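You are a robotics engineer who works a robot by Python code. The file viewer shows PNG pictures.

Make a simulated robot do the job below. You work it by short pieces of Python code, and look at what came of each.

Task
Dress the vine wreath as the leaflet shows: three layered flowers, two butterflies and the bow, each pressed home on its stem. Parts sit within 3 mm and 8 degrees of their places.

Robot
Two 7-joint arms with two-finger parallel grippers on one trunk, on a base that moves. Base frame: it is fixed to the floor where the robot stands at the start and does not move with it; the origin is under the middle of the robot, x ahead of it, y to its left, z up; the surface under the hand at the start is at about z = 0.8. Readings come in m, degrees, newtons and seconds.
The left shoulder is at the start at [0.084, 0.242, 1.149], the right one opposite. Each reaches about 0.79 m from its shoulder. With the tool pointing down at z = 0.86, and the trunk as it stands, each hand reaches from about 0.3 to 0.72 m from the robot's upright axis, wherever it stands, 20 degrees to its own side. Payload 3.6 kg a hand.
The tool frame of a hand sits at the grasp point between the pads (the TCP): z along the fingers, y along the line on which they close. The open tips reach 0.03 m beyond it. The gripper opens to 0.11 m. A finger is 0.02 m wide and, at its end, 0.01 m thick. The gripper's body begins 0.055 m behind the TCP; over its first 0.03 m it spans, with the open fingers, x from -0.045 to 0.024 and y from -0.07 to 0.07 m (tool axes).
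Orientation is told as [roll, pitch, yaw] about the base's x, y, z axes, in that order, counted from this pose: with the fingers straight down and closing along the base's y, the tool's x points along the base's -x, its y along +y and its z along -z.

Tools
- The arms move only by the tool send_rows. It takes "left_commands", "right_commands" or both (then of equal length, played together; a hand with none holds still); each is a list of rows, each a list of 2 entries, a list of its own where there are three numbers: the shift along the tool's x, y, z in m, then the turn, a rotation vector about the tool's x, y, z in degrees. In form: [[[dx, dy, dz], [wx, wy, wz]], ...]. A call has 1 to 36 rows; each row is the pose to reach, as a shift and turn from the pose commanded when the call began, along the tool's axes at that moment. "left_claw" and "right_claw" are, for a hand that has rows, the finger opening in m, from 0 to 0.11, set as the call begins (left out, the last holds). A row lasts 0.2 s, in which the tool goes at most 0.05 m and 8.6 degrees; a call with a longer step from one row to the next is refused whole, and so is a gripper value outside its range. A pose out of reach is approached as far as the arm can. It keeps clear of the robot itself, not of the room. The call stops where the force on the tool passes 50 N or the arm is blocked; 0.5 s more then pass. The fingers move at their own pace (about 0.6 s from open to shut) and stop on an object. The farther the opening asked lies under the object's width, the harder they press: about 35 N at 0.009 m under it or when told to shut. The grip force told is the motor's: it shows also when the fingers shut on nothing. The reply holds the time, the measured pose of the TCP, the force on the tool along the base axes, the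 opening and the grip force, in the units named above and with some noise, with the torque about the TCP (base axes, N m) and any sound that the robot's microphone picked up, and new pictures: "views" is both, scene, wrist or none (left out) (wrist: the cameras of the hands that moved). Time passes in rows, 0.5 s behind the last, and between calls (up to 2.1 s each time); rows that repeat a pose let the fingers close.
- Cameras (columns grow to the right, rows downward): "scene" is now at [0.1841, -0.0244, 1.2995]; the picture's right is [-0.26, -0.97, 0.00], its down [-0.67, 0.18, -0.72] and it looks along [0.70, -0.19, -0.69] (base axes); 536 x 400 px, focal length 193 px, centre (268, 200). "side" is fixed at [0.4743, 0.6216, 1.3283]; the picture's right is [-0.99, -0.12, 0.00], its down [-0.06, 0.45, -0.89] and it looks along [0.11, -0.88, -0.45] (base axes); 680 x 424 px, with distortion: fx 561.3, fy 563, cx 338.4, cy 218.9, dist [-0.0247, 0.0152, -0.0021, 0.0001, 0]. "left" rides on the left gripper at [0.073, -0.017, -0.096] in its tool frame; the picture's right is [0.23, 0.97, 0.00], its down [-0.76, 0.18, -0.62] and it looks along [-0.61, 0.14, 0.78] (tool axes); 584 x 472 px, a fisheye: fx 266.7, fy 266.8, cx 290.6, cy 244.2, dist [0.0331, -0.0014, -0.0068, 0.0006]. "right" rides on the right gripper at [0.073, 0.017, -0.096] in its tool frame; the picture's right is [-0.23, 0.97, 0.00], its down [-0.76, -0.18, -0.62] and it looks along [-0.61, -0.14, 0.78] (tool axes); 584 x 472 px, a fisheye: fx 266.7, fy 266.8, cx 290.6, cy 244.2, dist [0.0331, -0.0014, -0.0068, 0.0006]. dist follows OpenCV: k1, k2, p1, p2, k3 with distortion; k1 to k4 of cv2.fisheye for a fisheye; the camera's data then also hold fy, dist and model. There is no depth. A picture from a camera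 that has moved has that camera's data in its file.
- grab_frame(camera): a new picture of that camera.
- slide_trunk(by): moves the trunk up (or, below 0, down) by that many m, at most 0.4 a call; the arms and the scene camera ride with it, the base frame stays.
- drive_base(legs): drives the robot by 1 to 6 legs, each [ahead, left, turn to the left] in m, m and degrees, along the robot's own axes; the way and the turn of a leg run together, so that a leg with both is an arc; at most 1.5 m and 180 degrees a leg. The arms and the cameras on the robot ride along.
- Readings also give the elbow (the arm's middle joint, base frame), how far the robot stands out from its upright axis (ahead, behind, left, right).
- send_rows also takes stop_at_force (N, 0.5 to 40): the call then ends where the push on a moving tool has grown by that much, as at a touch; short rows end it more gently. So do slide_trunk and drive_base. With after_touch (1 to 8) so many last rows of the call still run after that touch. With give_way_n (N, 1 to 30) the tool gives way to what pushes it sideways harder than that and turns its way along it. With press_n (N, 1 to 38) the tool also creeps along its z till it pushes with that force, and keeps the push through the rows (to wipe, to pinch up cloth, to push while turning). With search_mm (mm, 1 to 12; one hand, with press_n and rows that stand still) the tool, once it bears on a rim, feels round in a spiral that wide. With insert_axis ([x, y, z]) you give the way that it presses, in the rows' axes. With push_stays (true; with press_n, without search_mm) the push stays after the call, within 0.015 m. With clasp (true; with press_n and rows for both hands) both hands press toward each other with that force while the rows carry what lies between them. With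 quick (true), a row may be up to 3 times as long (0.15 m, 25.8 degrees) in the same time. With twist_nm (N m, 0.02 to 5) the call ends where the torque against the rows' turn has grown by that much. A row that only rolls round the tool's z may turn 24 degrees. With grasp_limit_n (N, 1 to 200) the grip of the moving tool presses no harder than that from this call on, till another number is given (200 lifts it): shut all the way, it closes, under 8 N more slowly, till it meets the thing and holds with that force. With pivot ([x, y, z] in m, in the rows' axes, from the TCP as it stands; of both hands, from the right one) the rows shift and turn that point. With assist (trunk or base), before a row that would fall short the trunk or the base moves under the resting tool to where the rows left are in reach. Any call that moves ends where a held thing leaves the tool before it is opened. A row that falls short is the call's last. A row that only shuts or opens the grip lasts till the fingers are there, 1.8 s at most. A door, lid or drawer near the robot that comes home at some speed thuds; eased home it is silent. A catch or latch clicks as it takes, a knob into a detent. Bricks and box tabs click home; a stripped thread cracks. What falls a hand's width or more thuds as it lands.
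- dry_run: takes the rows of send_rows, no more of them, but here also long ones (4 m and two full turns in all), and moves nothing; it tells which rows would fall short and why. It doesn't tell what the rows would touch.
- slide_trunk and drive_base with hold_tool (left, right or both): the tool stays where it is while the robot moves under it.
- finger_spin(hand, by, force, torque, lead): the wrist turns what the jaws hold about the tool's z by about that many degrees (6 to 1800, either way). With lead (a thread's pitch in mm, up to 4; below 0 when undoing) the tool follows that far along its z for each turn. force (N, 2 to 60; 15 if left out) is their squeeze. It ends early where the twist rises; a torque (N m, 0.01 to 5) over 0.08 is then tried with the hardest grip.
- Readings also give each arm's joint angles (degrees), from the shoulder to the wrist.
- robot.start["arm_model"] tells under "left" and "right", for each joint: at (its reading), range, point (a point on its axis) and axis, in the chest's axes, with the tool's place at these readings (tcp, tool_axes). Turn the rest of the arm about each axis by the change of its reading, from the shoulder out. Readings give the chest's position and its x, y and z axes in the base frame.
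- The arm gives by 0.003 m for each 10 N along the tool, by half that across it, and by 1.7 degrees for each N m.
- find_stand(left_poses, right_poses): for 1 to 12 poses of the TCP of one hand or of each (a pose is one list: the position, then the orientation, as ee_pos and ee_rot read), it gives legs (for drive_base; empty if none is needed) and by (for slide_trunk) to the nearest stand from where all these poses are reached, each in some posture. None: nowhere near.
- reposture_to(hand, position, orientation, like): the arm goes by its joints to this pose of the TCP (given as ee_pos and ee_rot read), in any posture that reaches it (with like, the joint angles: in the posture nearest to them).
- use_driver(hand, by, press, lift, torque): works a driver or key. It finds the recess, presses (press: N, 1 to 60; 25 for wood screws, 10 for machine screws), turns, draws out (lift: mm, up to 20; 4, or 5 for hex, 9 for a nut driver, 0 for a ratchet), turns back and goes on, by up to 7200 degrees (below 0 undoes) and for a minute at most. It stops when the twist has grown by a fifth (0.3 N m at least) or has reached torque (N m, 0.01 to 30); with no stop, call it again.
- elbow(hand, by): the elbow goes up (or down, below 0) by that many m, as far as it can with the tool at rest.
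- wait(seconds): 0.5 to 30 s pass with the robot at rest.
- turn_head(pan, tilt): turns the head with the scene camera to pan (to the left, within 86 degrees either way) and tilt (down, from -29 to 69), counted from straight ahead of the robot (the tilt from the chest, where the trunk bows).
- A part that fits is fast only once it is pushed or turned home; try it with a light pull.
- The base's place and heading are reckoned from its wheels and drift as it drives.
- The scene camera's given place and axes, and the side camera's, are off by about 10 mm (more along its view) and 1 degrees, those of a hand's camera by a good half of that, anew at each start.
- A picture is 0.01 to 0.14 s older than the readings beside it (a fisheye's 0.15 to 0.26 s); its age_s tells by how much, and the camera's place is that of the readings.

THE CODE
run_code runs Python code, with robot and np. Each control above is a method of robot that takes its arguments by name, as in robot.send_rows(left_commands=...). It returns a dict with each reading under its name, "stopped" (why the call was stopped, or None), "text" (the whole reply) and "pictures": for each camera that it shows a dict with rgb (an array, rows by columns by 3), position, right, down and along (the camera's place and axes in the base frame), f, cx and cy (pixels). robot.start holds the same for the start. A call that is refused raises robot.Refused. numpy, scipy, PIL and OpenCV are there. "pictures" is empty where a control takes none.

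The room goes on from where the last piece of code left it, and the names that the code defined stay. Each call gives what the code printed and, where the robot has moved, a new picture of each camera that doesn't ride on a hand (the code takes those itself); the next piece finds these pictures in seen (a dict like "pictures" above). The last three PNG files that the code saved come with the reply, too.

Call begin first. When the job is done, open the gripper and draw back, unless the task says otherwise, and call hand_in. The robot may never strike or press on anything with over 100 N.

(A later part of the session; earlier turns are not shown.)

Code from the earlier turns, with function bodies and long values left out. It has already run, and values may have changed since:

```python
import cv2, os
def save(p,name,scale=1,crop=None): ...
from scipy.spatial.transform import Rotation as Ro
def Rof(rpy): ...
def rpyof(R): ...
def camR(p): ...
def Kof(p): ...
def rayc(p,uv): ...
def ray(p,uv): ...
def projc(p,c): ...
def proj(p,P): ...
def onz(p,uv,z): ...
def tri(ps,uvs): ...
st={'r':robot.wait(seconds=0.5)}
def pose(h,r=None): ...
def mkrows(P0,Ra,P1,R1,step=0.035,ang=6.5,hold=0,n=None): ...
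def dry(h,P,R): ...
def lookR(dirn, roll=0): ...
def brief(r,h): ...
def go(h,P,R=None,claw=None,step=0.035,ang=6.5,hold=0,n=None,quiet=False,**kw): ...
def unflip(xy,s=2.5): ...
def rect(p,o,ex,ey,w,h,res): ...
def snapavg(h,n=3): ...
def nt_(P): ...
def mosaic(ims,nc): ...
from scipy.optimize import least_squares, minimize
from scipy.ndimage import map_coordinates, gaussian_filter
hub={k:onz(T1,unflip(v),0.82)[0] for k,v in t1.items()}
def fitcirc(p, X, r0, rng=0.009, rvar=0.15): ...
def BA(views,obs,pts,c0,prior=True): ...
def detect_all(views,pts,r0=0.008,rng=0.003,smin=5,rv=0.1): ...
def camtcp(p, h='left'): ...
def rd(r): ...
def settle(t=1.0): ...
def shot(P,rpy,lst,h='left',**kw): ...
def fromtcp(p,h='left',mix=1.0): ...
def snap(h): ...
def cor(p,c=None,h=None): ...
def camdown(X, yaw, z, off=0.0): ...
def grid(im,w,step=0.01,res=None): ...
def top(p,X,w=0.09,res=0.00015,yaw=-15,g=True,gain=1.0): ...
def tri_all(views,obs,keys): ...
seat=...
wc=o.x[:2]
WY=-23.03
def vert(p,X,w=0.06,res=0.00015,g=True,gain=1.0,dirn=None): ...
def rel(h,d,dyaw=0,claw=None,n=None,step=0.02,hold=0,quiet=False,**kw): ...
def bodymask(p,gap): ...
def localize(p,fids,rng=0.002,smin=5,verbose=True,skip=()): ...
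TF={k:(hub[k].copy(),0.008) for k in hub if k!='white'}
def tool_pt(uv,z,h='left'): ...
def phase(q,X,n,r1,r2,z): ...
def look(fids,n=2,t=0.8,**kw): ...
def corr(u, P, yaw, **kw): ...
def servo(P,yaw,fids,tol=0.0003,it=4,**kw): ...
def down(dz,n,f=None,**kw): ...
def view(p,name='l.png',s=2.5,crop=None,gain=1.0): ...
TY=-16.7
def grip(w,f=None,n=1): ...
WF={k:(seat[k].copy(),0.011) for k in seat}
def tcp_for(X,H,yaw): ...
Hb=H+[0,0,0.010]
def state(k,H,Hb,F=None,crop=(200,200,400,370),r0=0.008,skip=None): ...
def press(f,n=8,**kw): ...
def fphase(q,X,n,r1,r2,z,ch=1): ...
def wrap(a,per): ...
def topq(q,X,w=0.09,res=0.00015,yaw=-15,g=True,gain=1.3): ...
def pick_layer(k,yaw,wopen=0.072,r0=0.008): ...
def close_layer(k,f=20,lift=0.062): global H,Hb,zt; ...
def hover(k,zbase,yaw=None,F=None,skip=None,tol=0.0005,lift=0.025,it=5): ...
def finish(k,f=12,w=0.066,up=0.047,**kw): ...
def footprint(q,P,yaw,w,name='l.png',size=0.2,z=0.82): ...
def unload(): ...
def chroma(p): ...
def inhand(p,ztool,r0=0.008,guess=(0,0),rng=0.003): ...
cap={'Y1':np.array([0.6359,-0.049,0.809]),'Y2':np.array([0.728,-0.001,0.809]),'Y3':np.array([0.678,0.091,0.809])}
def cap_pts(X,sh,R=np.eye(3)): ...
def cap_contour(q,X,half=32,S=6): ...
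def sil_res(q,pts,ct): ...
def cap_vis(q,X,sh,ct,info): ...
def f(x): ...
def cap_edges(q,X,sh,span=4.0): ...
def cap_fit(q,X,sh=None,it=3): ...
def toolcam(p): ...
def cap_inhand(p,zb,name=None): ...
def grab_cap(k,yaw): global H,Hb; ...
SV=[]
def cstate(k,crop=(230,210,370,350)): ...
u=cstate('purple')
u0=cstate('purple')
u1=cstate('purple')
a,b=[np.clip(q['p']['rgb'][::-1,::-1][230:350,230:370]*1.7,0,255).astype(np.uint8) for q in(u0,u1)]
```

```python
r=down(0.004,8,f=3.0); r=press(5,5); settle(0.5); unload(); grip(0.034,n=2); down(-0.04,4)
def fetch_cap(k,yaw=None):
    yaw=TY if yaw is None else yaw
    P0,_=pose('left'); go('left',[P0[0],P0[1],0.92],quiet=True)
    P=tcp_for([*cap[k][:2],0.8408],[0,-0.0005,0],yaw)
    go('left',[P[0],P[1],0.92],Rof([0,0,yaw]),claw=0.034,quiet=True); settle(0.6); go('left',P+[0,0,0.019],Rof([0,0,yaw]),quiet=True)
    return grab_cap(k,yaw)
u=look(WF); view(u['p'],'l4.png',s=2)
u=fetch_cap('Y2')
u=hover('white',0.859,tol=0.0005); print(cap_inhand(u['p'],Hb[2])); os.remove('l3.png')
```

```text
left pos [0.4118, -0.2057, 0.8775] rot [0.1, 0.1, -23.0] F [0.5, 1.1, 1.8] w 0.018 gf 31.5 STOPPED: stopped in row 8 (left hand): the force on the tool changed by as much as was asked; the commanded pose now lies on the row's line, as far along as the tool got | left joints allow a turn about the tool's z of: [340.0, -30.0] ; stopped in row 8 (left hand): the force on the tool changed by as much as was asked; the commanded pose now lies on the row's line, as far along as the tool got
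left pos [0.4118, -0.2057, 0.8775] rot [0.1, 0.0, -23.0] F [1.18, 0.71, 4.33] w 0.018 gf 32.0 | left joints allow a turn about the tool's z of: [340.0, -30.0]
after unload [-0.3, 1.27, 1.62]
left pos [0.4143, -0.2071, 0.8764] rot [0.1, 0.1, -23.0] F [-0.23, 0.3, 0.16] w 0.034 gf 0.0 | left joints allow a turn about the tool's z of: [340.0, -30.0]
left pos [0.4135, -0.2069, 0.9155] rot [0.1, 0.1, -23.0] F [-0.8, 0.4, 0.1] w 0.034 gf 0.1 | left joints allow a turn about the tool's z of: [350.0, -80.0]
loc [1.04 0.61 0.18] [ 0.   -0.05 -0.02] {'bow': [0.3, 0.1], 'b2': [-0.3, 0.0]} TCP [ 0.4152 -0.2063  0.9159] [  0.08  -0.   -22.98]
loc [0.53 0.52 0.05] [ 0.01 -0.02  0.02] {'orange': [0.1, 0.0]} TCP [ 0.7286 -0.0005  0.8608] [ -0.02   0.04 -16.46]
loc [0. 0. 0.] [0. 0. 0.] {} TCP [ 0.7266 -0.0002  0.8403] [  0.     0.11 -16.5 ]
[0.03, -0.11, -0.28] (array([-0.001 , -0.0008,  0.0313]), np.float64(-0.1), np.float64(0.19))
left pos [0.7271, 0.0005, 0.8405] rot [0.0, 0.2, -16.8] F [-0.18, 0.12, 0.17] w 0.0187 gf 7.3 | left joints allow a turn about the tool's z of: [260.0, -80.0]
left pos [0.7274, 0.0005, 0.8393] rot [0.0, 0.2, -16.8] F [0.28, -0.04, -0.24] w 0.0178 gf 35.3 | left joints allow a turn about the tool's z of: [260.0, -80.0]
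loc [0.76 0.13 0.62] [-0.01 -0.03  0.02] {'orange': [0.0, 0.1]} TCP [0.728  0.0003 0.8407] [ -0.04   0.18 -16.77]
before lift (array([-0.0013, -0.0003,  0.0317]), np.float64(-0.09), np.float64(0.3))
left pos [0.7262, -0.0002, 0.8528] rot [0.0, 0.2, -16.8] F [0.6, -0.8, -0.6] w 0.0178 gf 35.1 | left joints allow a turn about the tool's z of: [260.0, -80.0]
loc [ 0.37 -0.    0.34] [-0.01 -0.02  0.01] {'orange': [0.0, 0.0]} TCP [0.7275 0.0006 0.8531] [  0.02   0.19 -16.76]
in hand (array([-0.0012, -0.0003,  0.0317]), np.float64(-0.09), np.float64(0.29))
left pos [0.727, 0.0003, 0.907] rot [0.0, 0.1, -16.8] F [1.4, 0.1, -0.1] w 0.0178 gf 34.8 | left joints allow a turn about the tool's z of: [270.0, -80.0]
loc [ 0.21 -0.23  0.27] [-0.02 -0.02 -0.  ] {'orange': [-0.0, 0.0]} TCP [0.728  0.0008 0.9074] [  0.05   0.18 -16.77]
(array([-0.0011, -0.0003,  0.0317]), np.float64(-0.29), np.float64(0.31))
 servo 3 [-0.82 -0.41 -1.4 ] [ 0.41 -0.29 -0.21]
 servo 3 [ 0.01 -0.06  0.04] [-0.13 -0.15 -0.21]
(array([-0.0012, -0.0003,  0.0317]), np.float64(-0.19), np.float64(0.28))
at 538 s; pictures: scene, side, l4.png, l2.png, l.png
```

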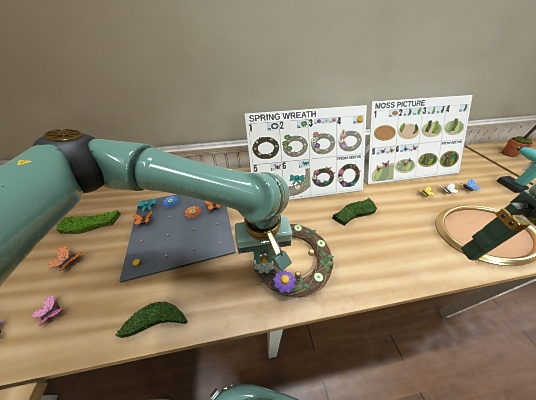

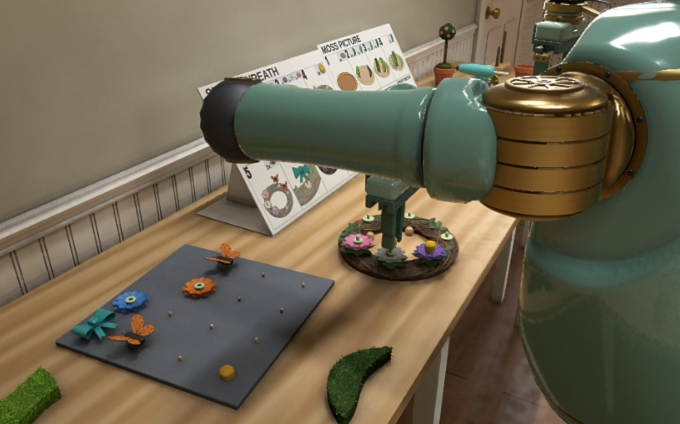

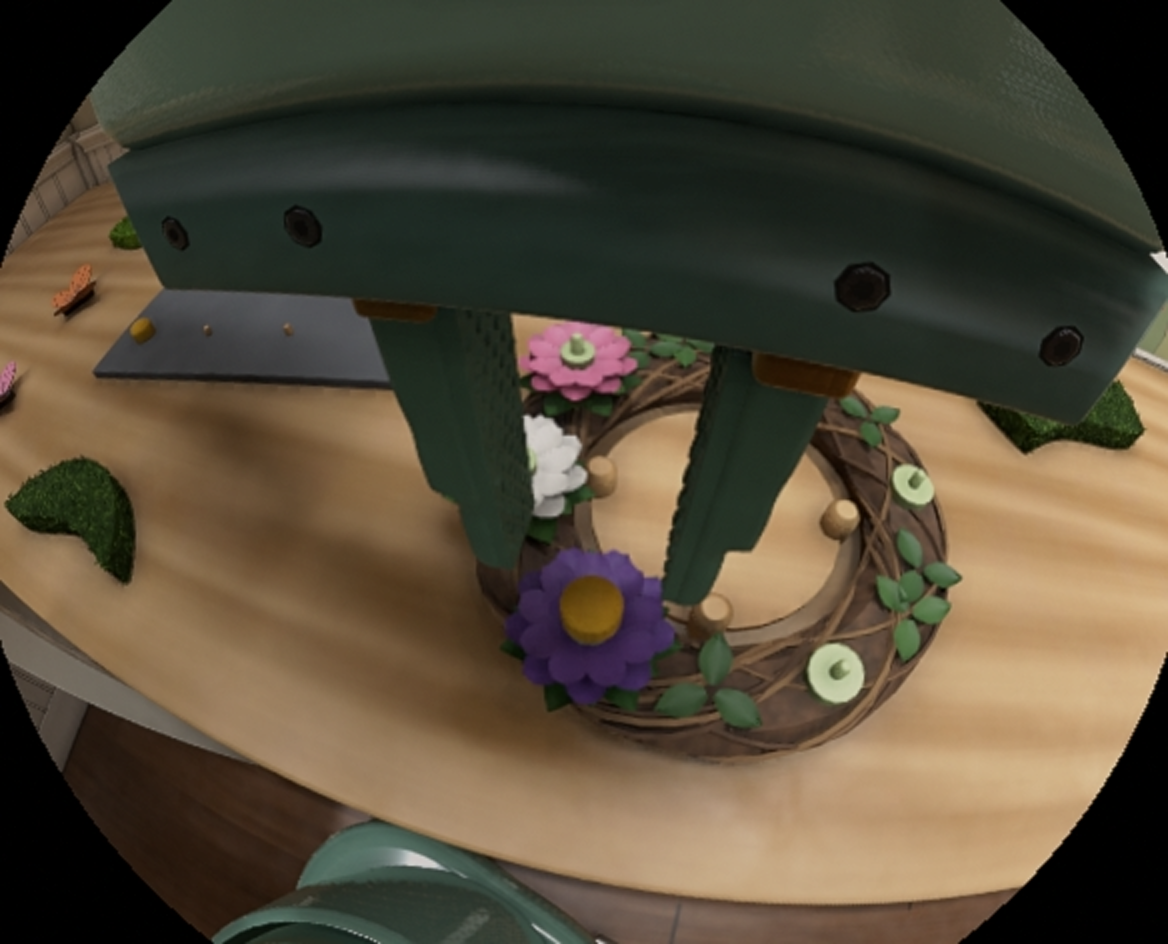

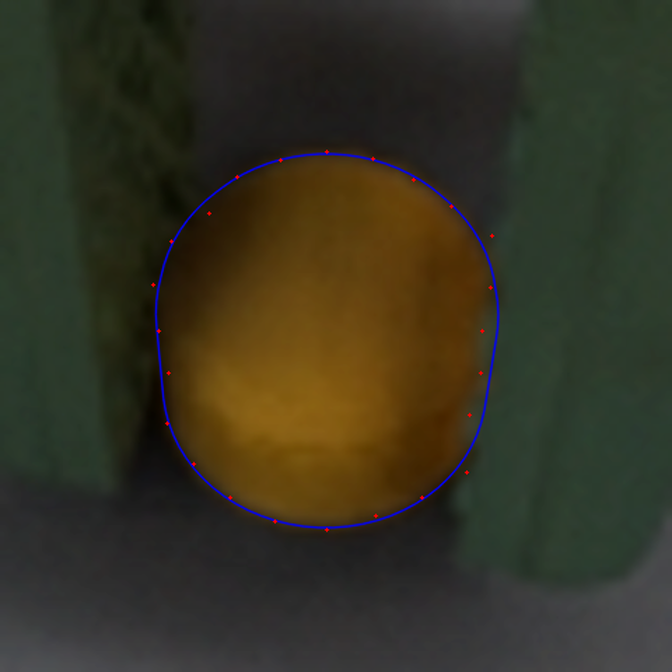

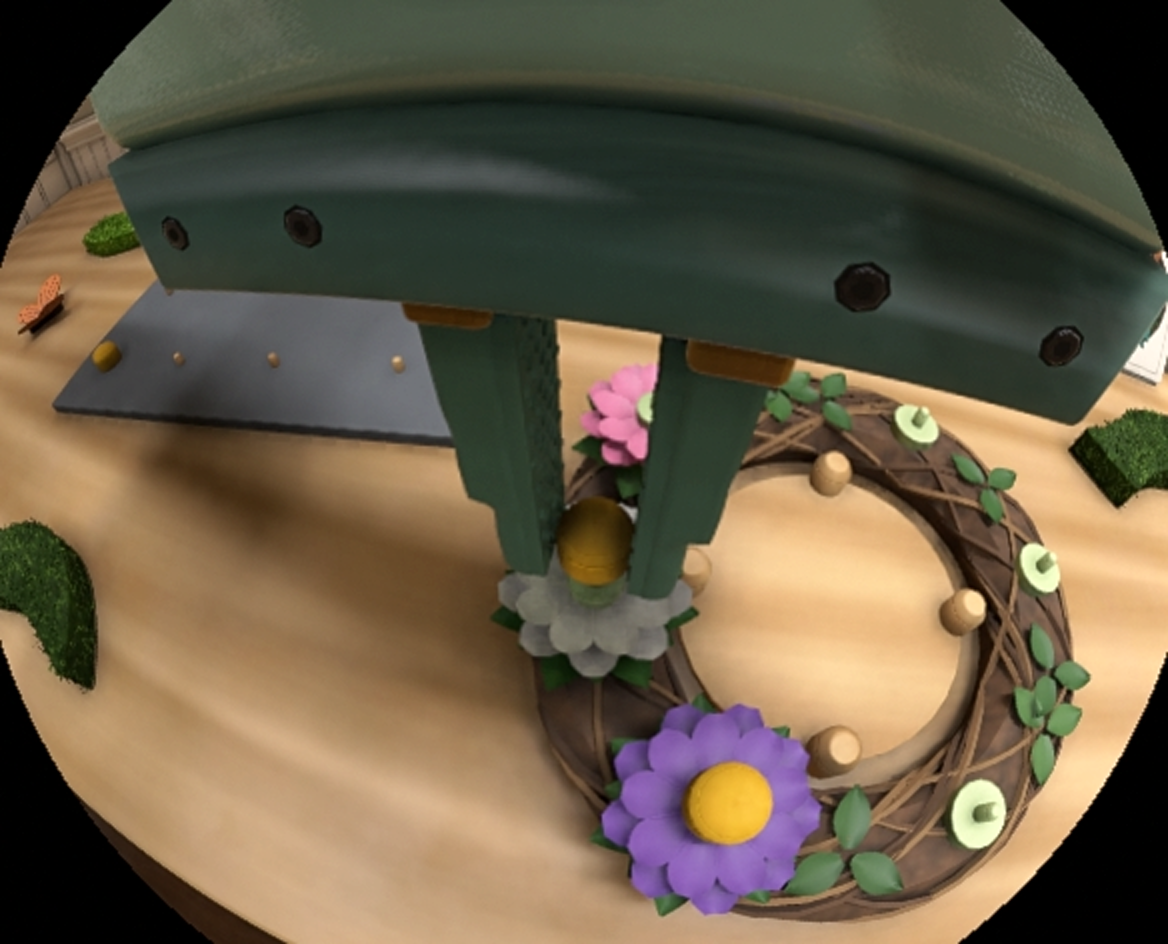

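```python
r=down(0.017,20,f=3.5); u=cstate('white')
```

```text
left pos [0.4777, -0.1884, 0.8753] rot [0.0, 0.0, -23.2] F [-1.2, 1.2, 1.4] w 0.0178 gf 35.2 STOPPED: stopped in row 20 (left hand): the force on the tool changed by as much as was asked; the commanded pose now lies on the row's line, as far along as the tool got | left joints allow a turn about the tool's z of: [330.0, -40.0] ; heard: snap ; stopped in row 20 (left hand): the force on the tool changed by as much as was asked; the commanded pose now lies on the row's line, as far along as the tool got
loc [0.42 0.12 0.64] [-0.05 -0.09 -0.06] {'bow': [0.3, 0.0], 'b2': [-0.2, -0.1], 'b1': [-0.1, 0.2]} TCP [ 0.4787 -0.1882  0.8764] [ -0.06  -0.1  -23.25]
cap base - seat (mm) [ 0.05  0.09 17.42] inhand (array([-0.0011, -0.0003,  0.0317]), np.float64(-0.1), np.float64(0.32)) F [-0.51, 1.13, 1.43] M [0.06, 0.04, 0.01] w 0.0178
at 543 s; pictures: scene, side, l.png
```

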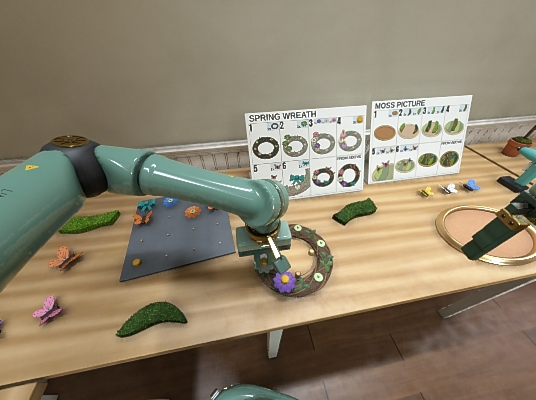

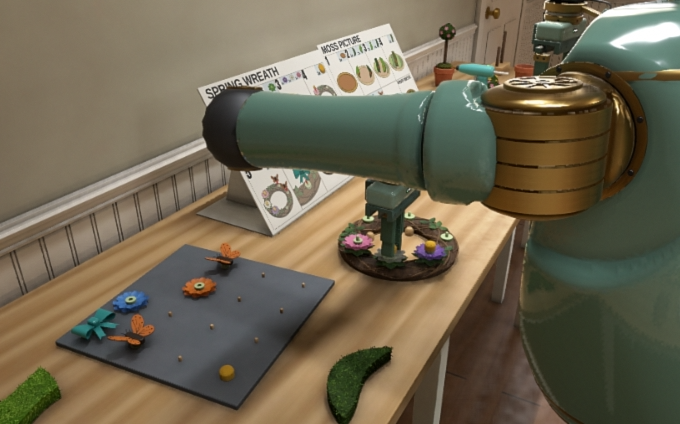

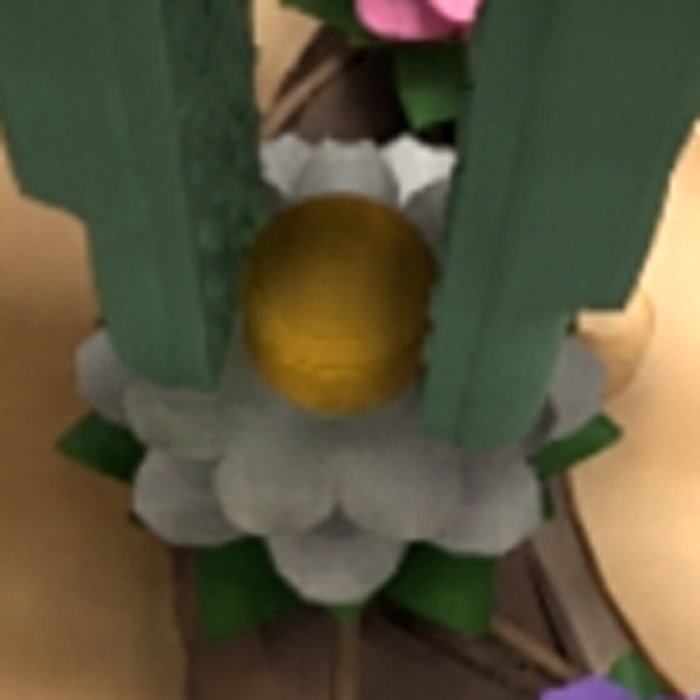

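```python
r=press(10,8); u=cstate('white'); unload(); grip(0.034,n=2); down(-0.04,4)
u=fetch_cap('Y3')
u=hover('pink',0.859,tol=0.0005); print(cap_inhand(u['p'],Hb[2])); os.remove('l3.png')
```

```text
left pos [0.4776, -0.1884, 0.8753] rot [-0.1, -0.1, -23.2] F [-0.11, 2.5, 8.87] w 0.0178 gf 34.9 | left joints allow a turn about the tool's z of: [320.0, -40.0]
loc [0.42 0.2  0.62] [-0.04 -0.1  -0.07] {'bow': [0.3, 0.1], 'b2': [-0.2, -0.1], 'b1': [-0.1, 0.3]} TCP [ 0.4787 -0.1881  0.8764] [ -0.11  -0.19 -23.26]
cap base - seat (mm) [ 0.06  0.13 17.41] inhand (array([-0.0011, -0.0004,  0.0317]), np.float64(-0.29), np.float64(0.35)) F [0.14, 2.29, 8.58] M [0.12, -0.03, 0.0] w 0.0178
after unload [-0.62, 1.19, 3.12]
after unload [-0.47, 0.78, 0.9]
left pos [0.478, -0.1889, 0.8749] rot [0.0, 0.0, -23.2] F [-0.18, 0.4, 0.59] w 0.034 gf 0.0 | left joints allow a turn about the tool's z of: [330.0, -40.0]
left pos [0.4762, -0.1876, 0.9152] rot [-0.1, 0.0, -23.2] F [0.0, -0.1, -0.2] w 0.034 gf 0.1 | left joints allow a turn about the tool's z of: [340.0, -40.0]
loc [0. 0. 0.] [0. 0. 0.] {} TCP [0.6785 0.0919 0.8601] [ -0.25   0.02 -16.66]
loc [0. 0. 0.] [0. 0. 0.] {} TCP [0.6783 0.0918 0.8408] [  0.36  -0.18 -16.7 ]
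[-0.06, 0.27, -0.22] (array([-0.0002, -0.0005,  0.0318]), np.float64(-0.2), np.float64(0.29))
left pos [0.6768, 0.0907, 0.8411] rot [0.5, 0.0, -16.7] F [0.16, -0.03, 0.49] w 0.0184 gf 7.2 | left joints allow a turn about the tool's z of: [260.0, -80.0]
left pos [0.677, 0.0906, 0.8411] rot [0.5, 0.0, -16.7] F [-0.42, 0.18, 1.57] w 0.018 gf 35.1 | left joints allow a turn about the tool's z of: [260.0, -80.0]
loc [0. 0. 0.] [0. 0. 0.] {} TCP [0.6775 0.091  0.841 ] [  0.42   0.   -16.69]
before lift (array([ 0.0002, -0.0003,  0.032 ]), np.float64(-0.4), np.float64(0.46))
left pos [0.6772, 0.0897, 0.8535] rot [0.5, 0.0, -16.7] F [-0.7, 0.0, 0.1] w 0.018 gf 35.1 | left joints allow a turn about the tool's z of: [260.0, -80.0]
loc [0. 0. 0.] [0. 0. 0.] {} TCP [0.6775 0.0907 0.8539] [  0.41  -0.03 -16.69]
in hand (array([ 0.0003, -0.0005,  0.032 ]), np.float64(-0.3), np.float64(0.31))
left pos [0.676, 0.0919, 0.9097] rot [0.5, 0.0, -16.7] F [0.2, 0.3, 1.3] w 0.018 gf 35.2 | left joints allow a turn about the tool's z of: [260.0, -70.0]
loc [ 0.19 -0.31  0.53] [-0.03 -0.03 -0.  ] {'orange': [-0.1, 0.1]} TCP [0.6771 0.0917 0.9101] [  0.41  -0.03 -16.66]
(array([ 0.0003, -0.0004,  0.032 ]), np.float64(-0.53), np.float64(0.57))
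 servo 2 [-0.13  1.02 -1.58] [ 0.06  0.27 -0.18]
 servo 2 [-0.06  0.07 -0.16] [ 0.05 -0.27  0.23]
(array([ 0.0002, -0.0004,  0.032 ]), np.float64(0.0), np.float64(0.79))
at 572 s; pictures: scene, side, l2.png, l.png
```

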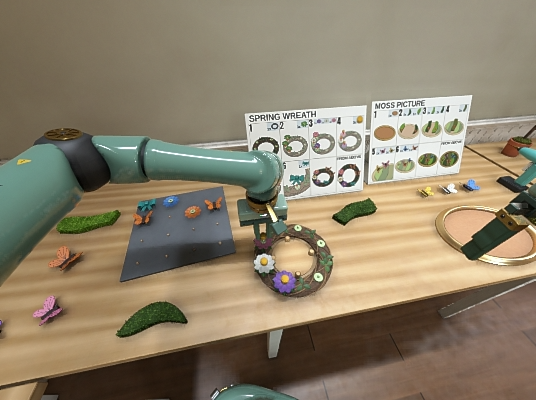

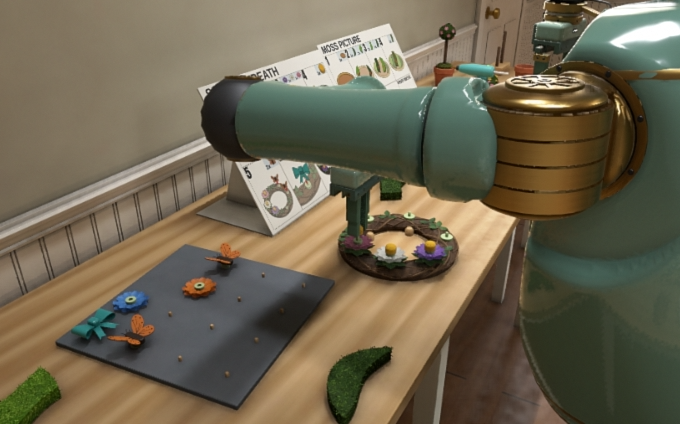

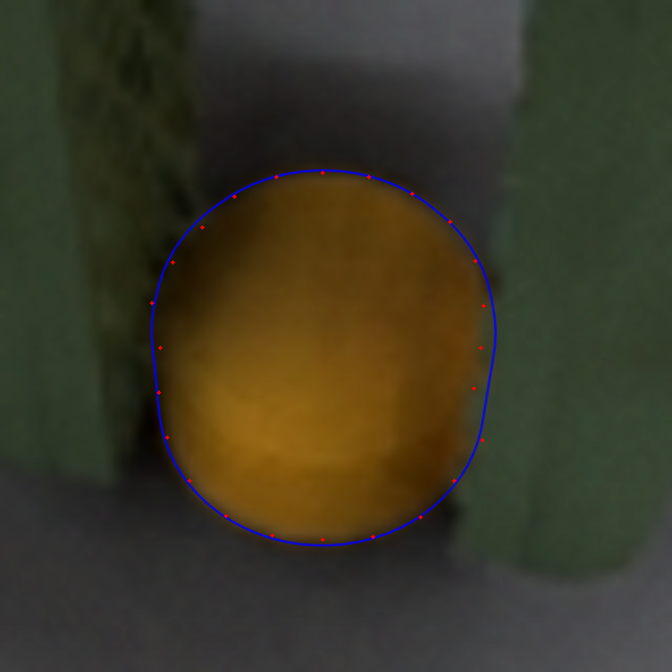

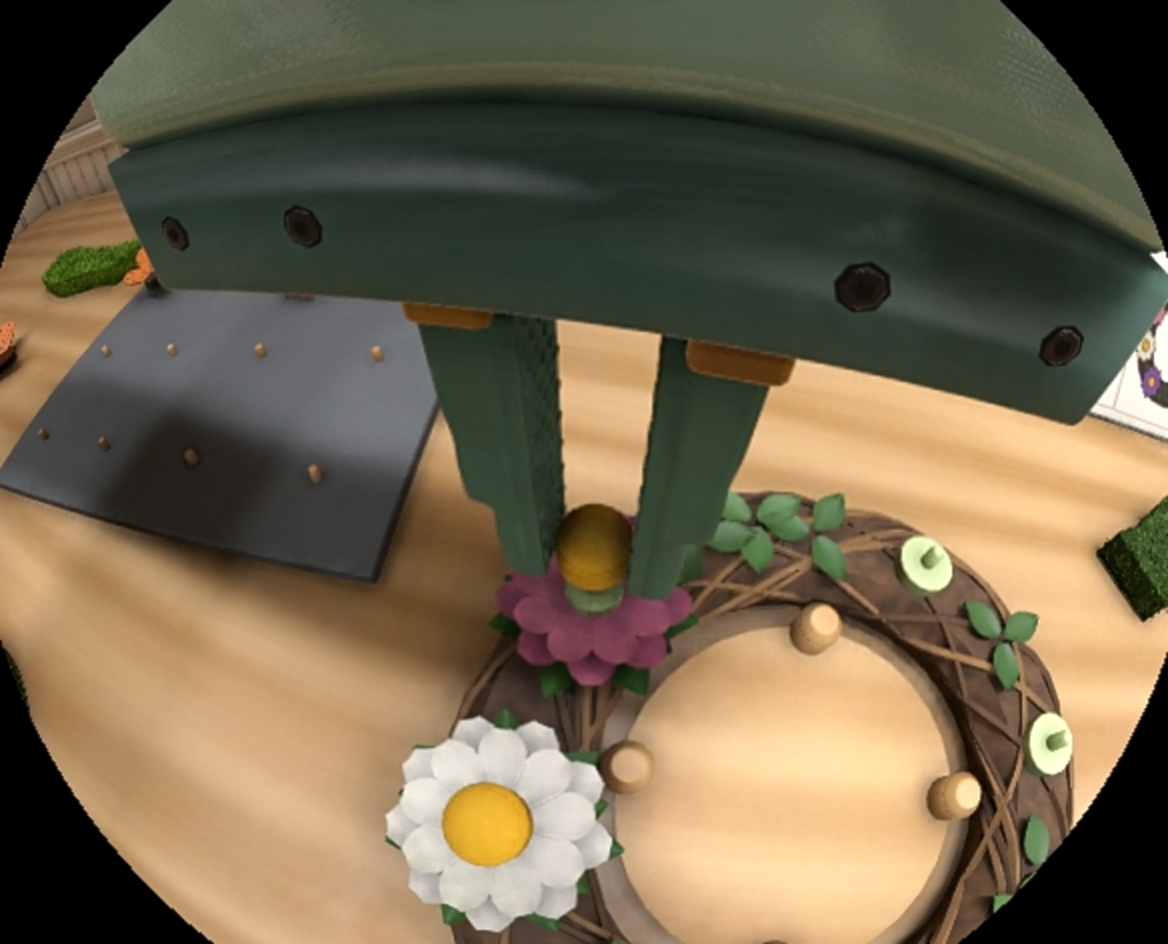

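```python
r=down(0.018,21,f=3.5); u=cstate('pink')
```

```text
left pos [0.5375, -0.2235, 0.8767] rot [0.1, -0.2, -22.8] F [-0.6, 1.1, 0.7] w 0.018 gf 35.0 STOPPED: stopped in row 19 (left hand): the force on the tool changed by as much as was asked; the commanded pose now lies on the row's line, as far along as the tool got | left joints allow a turn about the tool's z of: [310.0, -50.0] ; heard: snap ; stopped in row 19 (left hand): the force on the tool changed by as much as was asked; the commanded pose now lies on the row's line, as far along as the tool got
loc [-0.37  0.44  0.81] [-0.01  0.03 -0.  ] {'b2': [-0.2, -0.1], 'b1': [0.2, 0.1]} TCP [ 0.5377 -0.2229  0.8777] [  0.09  -0.14 -22.68]
cap base - seat (mm) [ 0.   -0.08 18.43] inhand (array([ 0.0002, -0.0002,  0.032 ]), np.float64(-0.31), np.float64(0.49)) F [-0.71, 1.18, 1.64] M [0.06, 0.02, -0.01] w 0.018
at 577 s; pictures: scene, side, l.png
```

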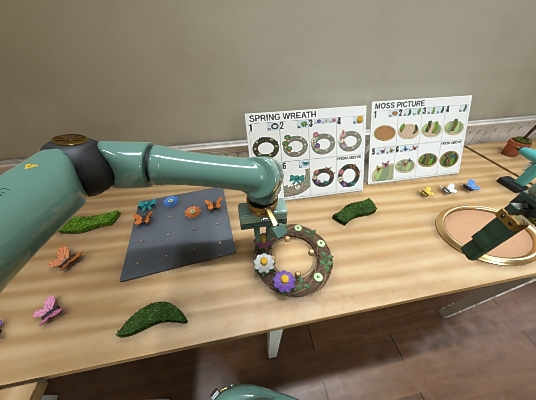

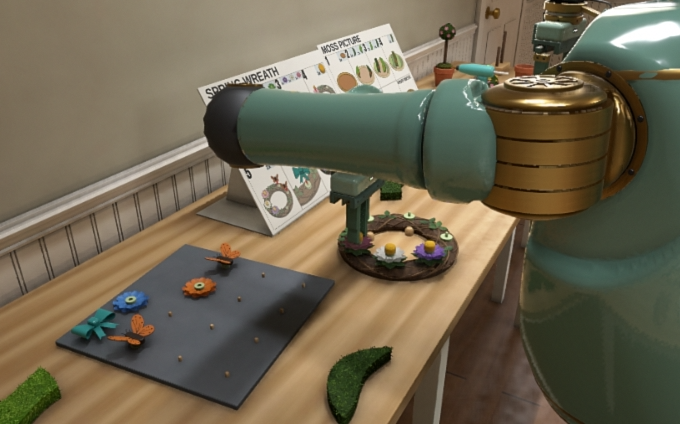

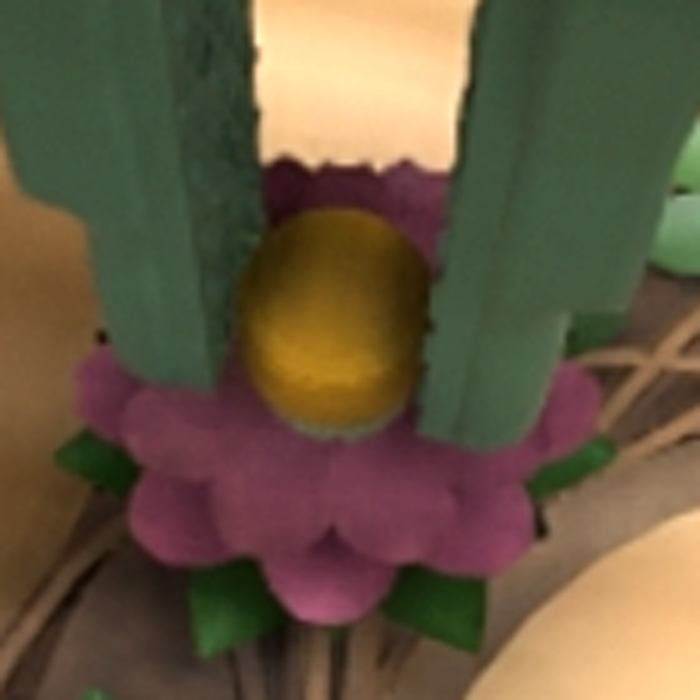

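```python
r=press(10,8); u=cstate('pink'); unload(); grip(0.034,n=2); down(-0.045,4)
stp=hub['orange']-hub['G3']; pin={'B1':hub['orange']+stp,'B2':hub['G3']-stp,'bow':hub['blue']-stp}
for k in pin: pin[k][2]=0.809
print(pin)
go('left',[0.66,-0.15,0.93],Rof([0,0,TY]),claw=0.11,quiet=True)
BV=[]
for P_,o_ in [(camdown(pin['B1'],TY,0.89,0.0),[0,0,TY]),(camdown(pin['B1'],TY,0.89,0.07),[0,0,TY]),(camdown(pin['B1'],TY-90,0.89,0.07),[0,0,TY-90]),(camdown(pin['B1'],TY-160,0.89,0.06),[0,0,TY-160])]:
    go('left',P_,Rof(o_),quiet=True); u=look(TF); BV.append(u)
go('left',[0.77,-0.10,0.92],Rof([0,0,TY-90]),quiet=True)
print(dry('left',[0.762,-0.145,0.885],Rof([0,-50,TY-90])))
save(mosaic([topq(q,pin['B1']+[0,0,0.02],w=0.09,res=0.00015,yaw=TY) for q in BV],2),'l.png')
```

```text
left pos [0.5375, -0.2235, 0.8767] rot [0.1, -0.3, -22.8] F [-0.34, 2.52, 8.93] w 0.018 gf 34.6 | left joints allow a turn about the tool's z of: [320.0, -50.0]
loc [-0.4   0.45  0.81] [-0.01  0.03  0.  ] {'b2': [-0.3, -0.1], 'b1': [0.2, 0.1]} TCP [ 0.5377 -0.2229  0.8777] [  0.07  -0.23 -22.68]
cap base - seat (mm) [ 0.01 -0.11 18.43] inhand (array([ 0.0002, -0.0003,  0.032 ]), np.float64(-0.3), np.float64(0.5)) F [-0.08, 2.62, 10.66] M [0.07, -0.01, -0.02] w 0.018
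after unload [-0.69, 1.09, 1.2]
left pos [0.5371, -0.2236, 0.8763] rot [0.1, -0.1, -22.7] F [0.21, -0.18, 0.63] w 0.034 gf 0.1 | left joints allow a turn about the tool's z of: [310.0, -50.0]
left pos [0.536, -0.2238, 0.9211] rot [0.1, -0.1, -22.7] F [0.4, 0.6, 0.3] w 0.034 gf 0.0 | left joints allow a turn about the tool's z of: [330.0, -80.0]
{'B1': array([ 0.7564, -0.1635,  0.809 ]), 'B2': array([0.82  , 0.0491, 0.809 ]), 'bow': array([0.8911, 0.028 , 0.809 ])}
loc [-0.38 -0.02 -0.27] [-0.01  0.03 -0.02] {'orange': [0.1, -0.0], 'blue': [-0.1, -0.0]} TCP [ 0.8159 -0.1708  0.8887] [ -0.15   0.03 -16.93]
loc [-0.93 -0.03 -0.46] [-0.01  0.04  0.01] {'orange': [-0.0, -0.1]} TCP [ 0.7518 -0.1495  0.8909] [ -0.17   0.04 -16.91]
loc [-0.29 -0.41 -0.02] [-0.01  0.01  0.  ] {'orange': [-0.0, 0.0]} TCP [ 0.7696 -0.1594  0.889 ] [   0.15    0.12 -106.23]
loc [-0.07  0.06  0.04] [0. 0. 0.] {'orange': [-0.0, 0.0]} TCP [ 0.7554 -0.1749  0.8904] [  -0.09   -0.11 -176.82]
every row is in reach
at 598 s; pictures: scene, side, l.png
```

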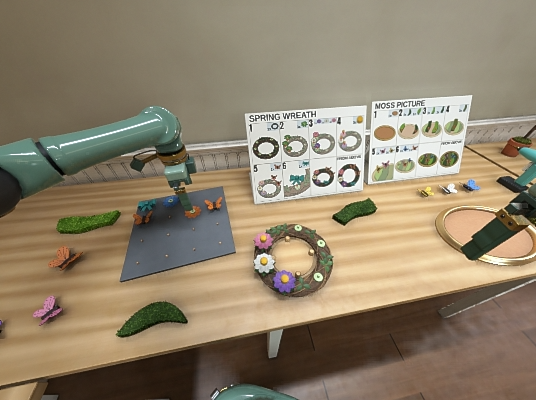

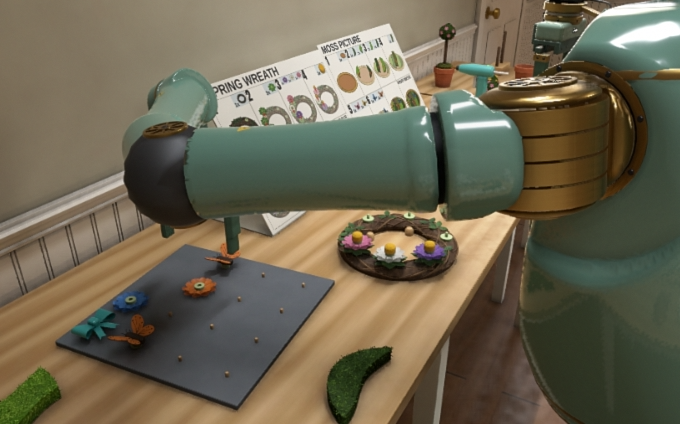

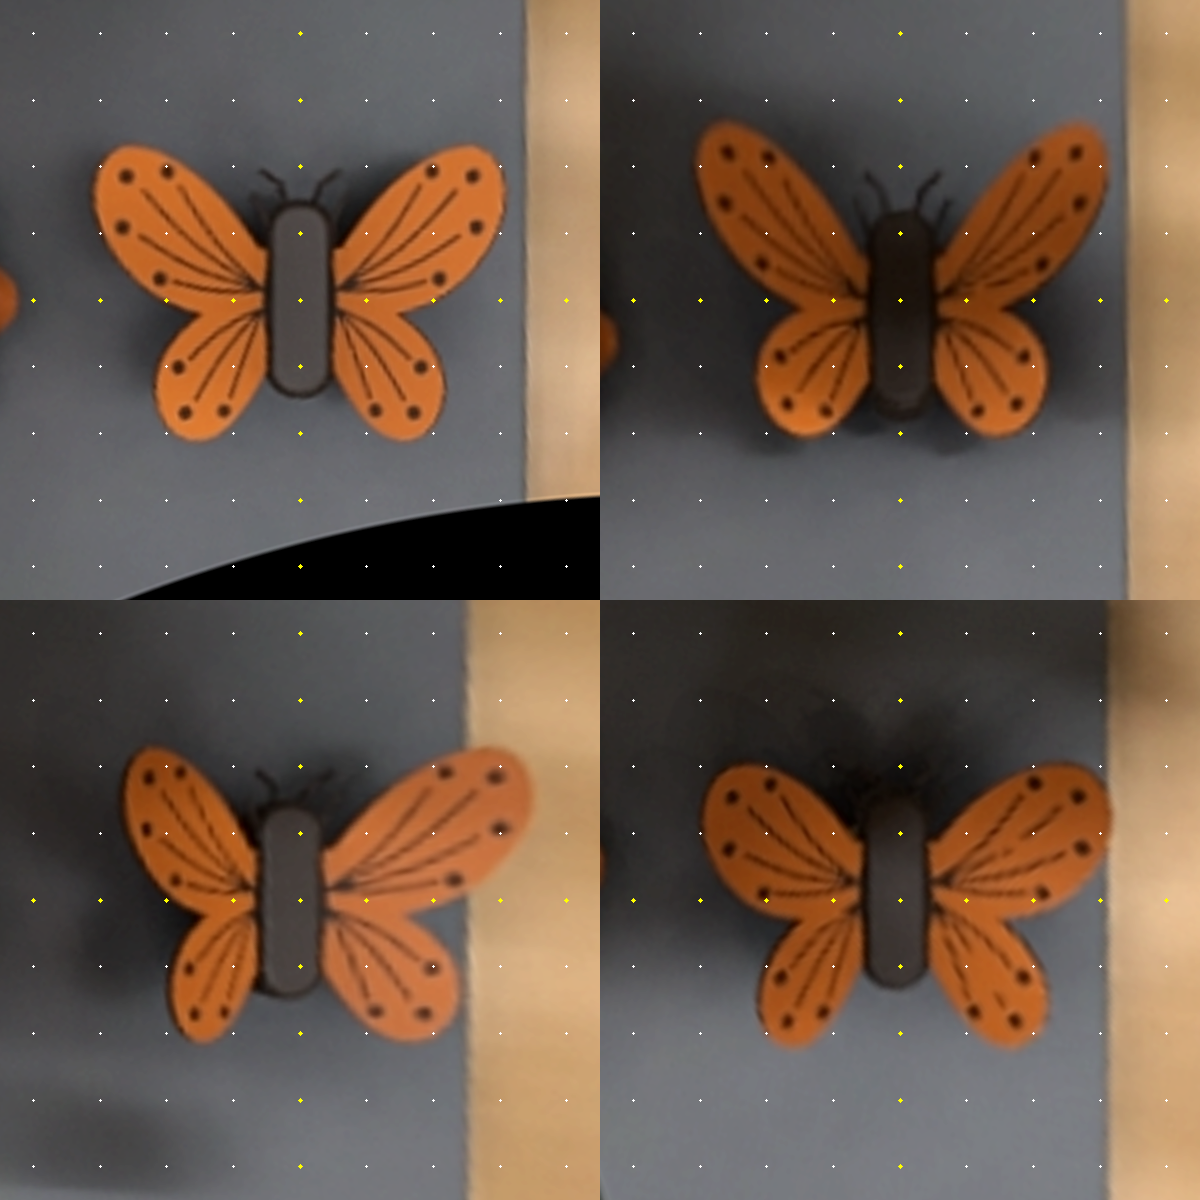

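```python
def frame(yaw):
    a=np.radians(yaw); return np.stack([[np.sin(a),-np.cos(a),0],[np.cos(a),np.sin(a),0],[0,0,1.]],1)  # columns: right, up, z
FT=frame(TY)
dp=[[(126,176),(167,172),(122,227),(160,278),(178,367),(185,412),(223,411),(472,176),(432,171),(476,227),(439,278),(421,367),(414,412),(375,410)],
[(728,152),(768,157),(725,202),(762,263),(780,356),(787,403),(826,411),(1076,152),(1035,157),(1080,202),(1042,264),(1024,356),(1016,404),(977,411)],
[(149,777),(180,772),(146,829),(175,880),(188,969),(194,1014),(224,1012),(495,777),(445,772),(500,828),(455,879),(432,968),(424,1013),(375,1011)],
[(732,797),(770,784),(729,849),(764,893),(781,977),(787,1021),(823,1012),(1078,796),(1034,783),(1082,848),(1042,893),(1023,977),(1015,1020),(973,1012)]]
def refine_dot(q,uv,rad=2.6):
    g=q['rgb'][...,0].astype(float); uv=np.array(uv,float)
    gs=gaussian_filter(g,0.9)/gaussian_filter(g,2.6).clip(1)
    o=minimize(lambda v:map_coordinates(gs,[[v[1]],[v[0]]],order=3)[0]+0.5*max(0,np.linalg.norm(v-uv)-rad)**2,uv,method='Nelder-Mead',options=dict(initial_simplex=uv+np.array([[0,0],[.5,0],[0,.5]]),xatol=0.01,fatol=1e-5))
    return o.x,o.fun
DOT=[]
for j in range(14):
    uvs=[]
    for i,q in enumerate(BV):
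        x,y=dp[i][j]; x-=600*(i%2); y-=600*(i//2)
        Xp=pin['B1']+[0,0,0.02]+FT@np.array([(x-299.5)*0.00015,-(y-299.5)*0.00015,0]); uvs.append(refine_dot(q,proj(q,Xp)[0],1.0)[0])
    X,e=tri(BV,uvs); DOT.append(FT.T@(X-pin['B1'])); print((DOT[-1]*1e3).round(2),np.abs(e).max())
DOT=np.array(DOT); print('mean',DOT.mean(0)*1e3)
go('left',[0.764,-0.14,0.91],Rof([0,-50,TY-90]),quiet=True)
go('left',[0.764,-0.14,0.882],Rof([0,-52,TY-90]),step=0.015); BS=look(TF); print(BS['position'])
view(BS['p'],s=2,gain=1.3)
im=rect(BS,pin['B1']+[0,0,0.015],-FT[:,1],[0,0,1],0.06,0.06,0.00008); save(grid(np.clip(im*1.8,0,255).astype(np.uint8),0.06,0.005),'l2.png')
```

```text
[-24.74  17.43  27.2 ] 0.4
[-19.34  18.5   24.44] 0.3
[-25.18  10.15  27.55] 0.5
[-20.22   2.95  24.97] 0.4
[-17.7  -10.02  23.51] 0.4
[-16.76 -16.7   22.95] 0.4
[-11.36 -16.7   20.19] 0.4
[24.73 17.49 27.06] 0.6
[19.31 18.58 24.26] 0.5
[25.2  10.22 27.32] 0.6
[20.27  2.92 24.77] 0.5
[ 17.79 -10.02  23.33] 0.5
[ 16.82 -16.66  22.89] 0.5
[ 11.39 -16.65  20.09] 0.6
mean [ 0.015   0.8196 24.3224]
left pos [0.7628, -0.1408, 0.8803] rot [-0.3, -52.3, -106.5] F [0.1, -0.2, -0.4] w 0.1101 gf 0.1 | left joints allow a turn about the tool's z of: [130.0, -240.0]
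loc [0. 0. 0.] [0. 0. 0.] {} TCP [ 0.7625 -0.1405  0.8815] [  -0.43  -52.23 -106.21]
[ 0.7813 -0.0363  0.886 ]
at 601 s; pictures: scene, side, l.png, l2.png
```

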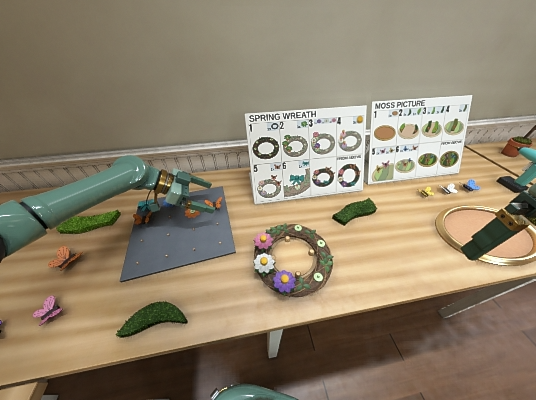

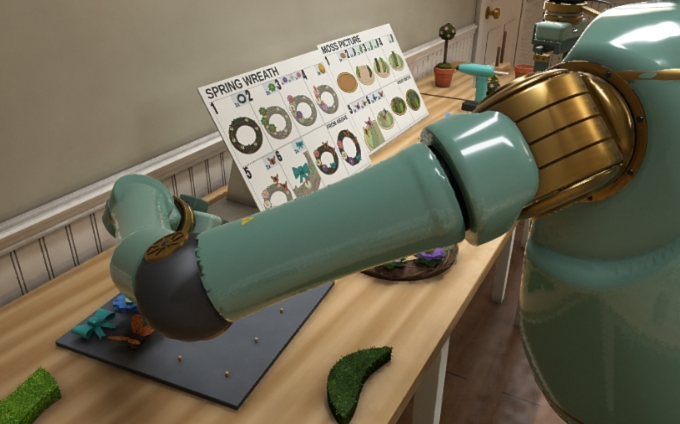

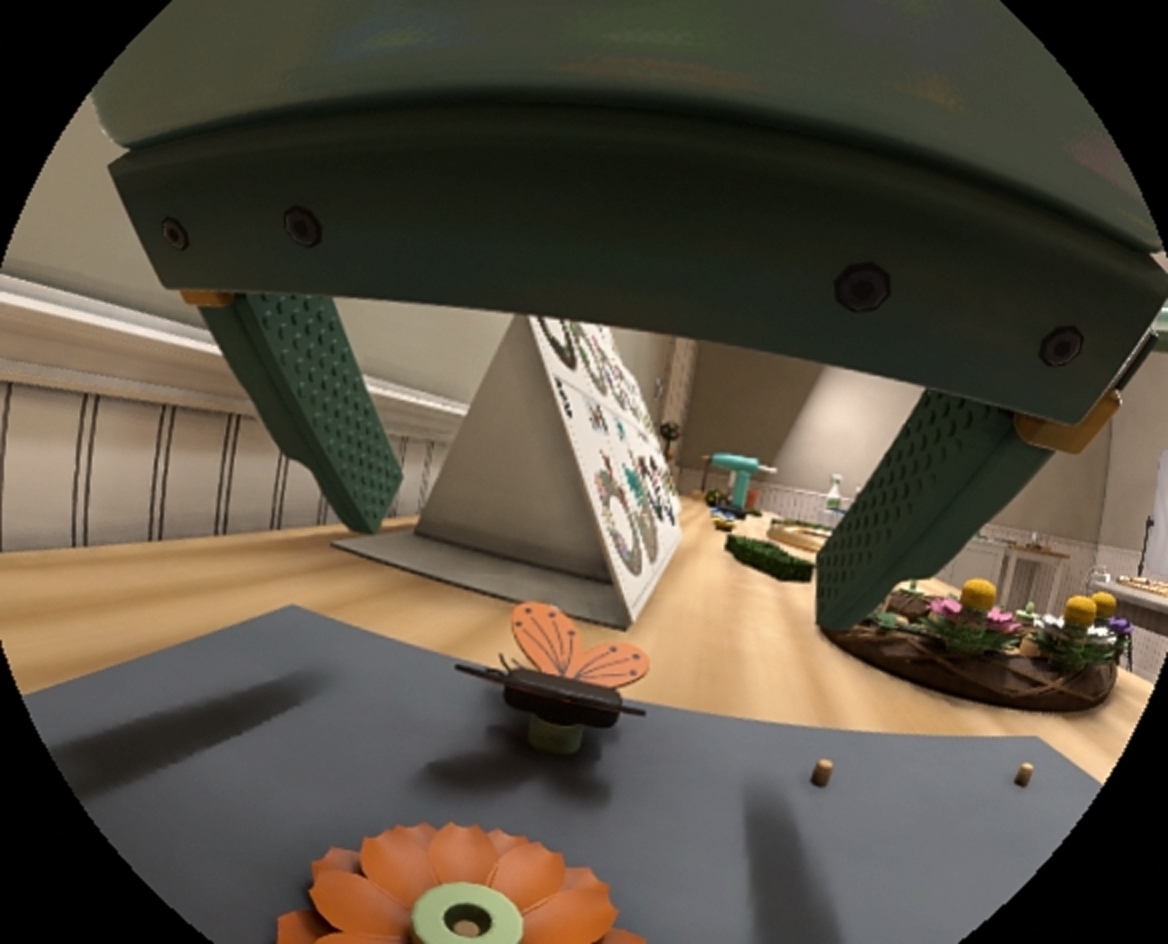

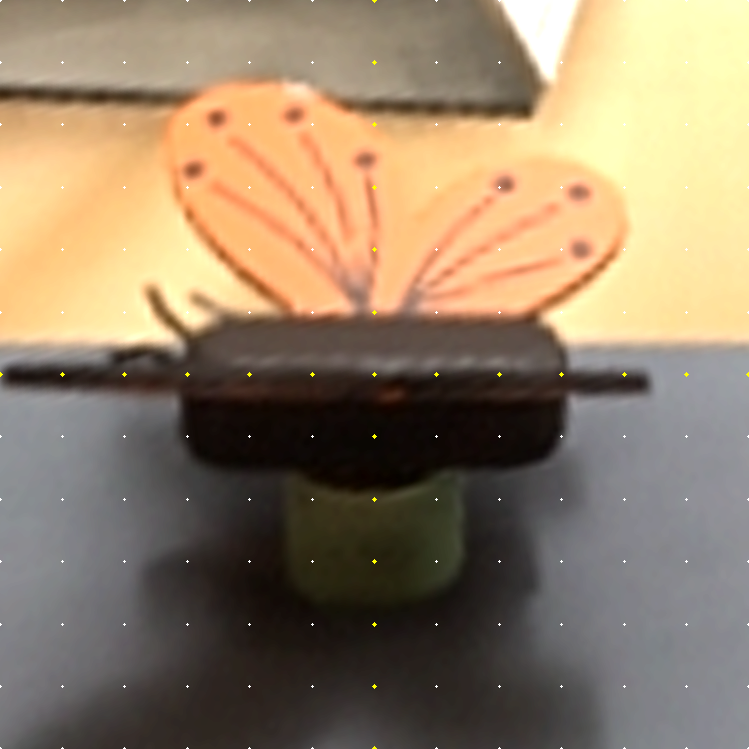

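```python
D_=DOT.copy(); S_=(D_[:7]*[-1,1,1]+D_[7:])/2; DOT=np.r_[S_*[-1,1,1],S_]
def bfit(q,X,Rb,free='xyyaw',rad=2.0,name=None,thr=0.93):
    # pose of a butterfly (socket foot X, axes Rb) from its wing dots
    X=np.array(X,float); g=q['rgb'][...,0].astype(float); gs=gaussian_filter(g,0.9)/gaussian_filter(g,2.6).clip(1)
    best=(9e9,)
    for dx in np.arange(-0.004,0.0041,0.0005):
        for dy in np.arange(-0.004,0.0041,0.0005):
            uv=proj(q,DOT@Rb.T+X+[dx,dy,0]); s=np.clip(map_coordinates(gs,[uv[:,1],uv[:,0]],order=1),0.75,1.0).sum()
            if s<best[0]: best=(s,dx,dy)
    X=X+[best[1],best[2],0]; uv0=proj(q,DOT@Rb.T+X); ob=[refine_dot(q,v,rad) for v in uv0]
    col=lambda v:q['rgb'][int(v[1])-3:int(v[1])+4,int(v[0])-3:int(v[0])+4].reshape(-1,3).mean(0)
    ok=np.array([s<thr and col(v)[0]>1.25*col(v)[1] for v,s in ob]); uv=np.array([v for v,s in ob])
    sig=np.array([1,1,1e-5,1e-5,1e-5,1]) if free=='xyyaw' else np.array([1,1,0.0015,0.05,0.05,1])
    def f(x): return np.r_[(proj(q,DOT[ok]@(Ro.from_rotvec(x[3:]).as_matrix()@Rb).T+X+x[:3])-uv[ok]).ravel()/0.2,x/sig]
    o=least_squares(f,np.zeros(6),x_scale=0.001,loss='soft_l1',f_scale=1.5); R1=Ro.from_rotvec(o.x[3:]).as_matrix()@Rb; X1=X+o.x[:3]
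    if name:
        c=proj(q,X1+[0,0,0.02])[0].astype(int); S=6; x0,y0=c[0]-85,c[1]-75
        a=cv2.resize(np.clip(cv2.copyMakeBorder(q['rgb'],99,99,99,99,0)[y0+99:y0+249,x0+99:x0+269]*1.5,0,255).astype(np.uint8),None,fx=S,fy=S,interpolation=cv2.INTER_CUBIC)
        for v,k in zip(proj(q,DOT@R1.T+X1),ok): cv2.circle(a,tuple(np.round((v-[x0,y0]+.5)*S-.5).astype(int).tolist()),3,(0,255,255) if k else (255,0,255),-1)
        save(a[::-1,::-1].copy(),name)
    return X1,R1,int(ok.sum()),round(float(np.sqrt(np.mean((o.fun[:-6]*0.2)**2))),2)
go('left',[0.764,-0.14,0.92],Rof([0,-50,TY-90]),quiet=True)
go('left',[0.76,-0.15,0.92],Rof([0,0,TY-90]),quiet=True); print(st['r']['left_elbow'])
byaw=TY-90
P=tcp_for([*pin['B1'][:2],0.849],[0,-0.0005,0],byaw)
go('left',P+[0,0,0.028],Rof([0,0,byaw]),claw=0.054,quiet=True); u=look(TF)
o=bfit(u,pin['B1'],FT); print(o[0],o[2:],Ro.from_matrix(o[1]@FT.T).as_rotvec(degrees=True))
P=tcp_for([*o[0][:2],0.849],[0,-0.0005,0],byaw)
corr(u,P,byaw,stop_at_force=3); u=look(TF); print(brief(st['r'],'left'))
o=bfit(u,pin['B1'],FT,name='l.png'); print(o[0],o[2:],u['Rt'].T@(o[0]-u['T']))
```

```text
[0.6688, 0.1238, 1.1282]
loc [-0.03 -0.57 -0.04] [-0.02  0.   -0.  ] {'orange': [-0.0, 0.0]} TCP [ 0.7586 -0.1647  0.8763] [   0.13   -0.02 -106.66]
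[ 0.7563 -0.1632  0.809 ] (14, 0.15) [ 0.    -0.     0.057]
loc [ 0.46 -0.29  0.03] [-0.01 -0.01 -0.  ] {'orange': [0.0, 0.0]} TCP [ 0.7566 -0.1643  0.8501] [   0.1    -0.04 -106.67]
left pos [0.7553, -0.1643, 0.8494] rot [0.1, 0.0, -106.7] F [0.2, -0.04, -0.18] w 0.0543 gf 0.1
[ 0.7563 -0.1637  0.809 ] (14, 0.19) [ 0.0005 -0.0005  0.0411]
at 608 s; pictures: scene, side, l.png
```

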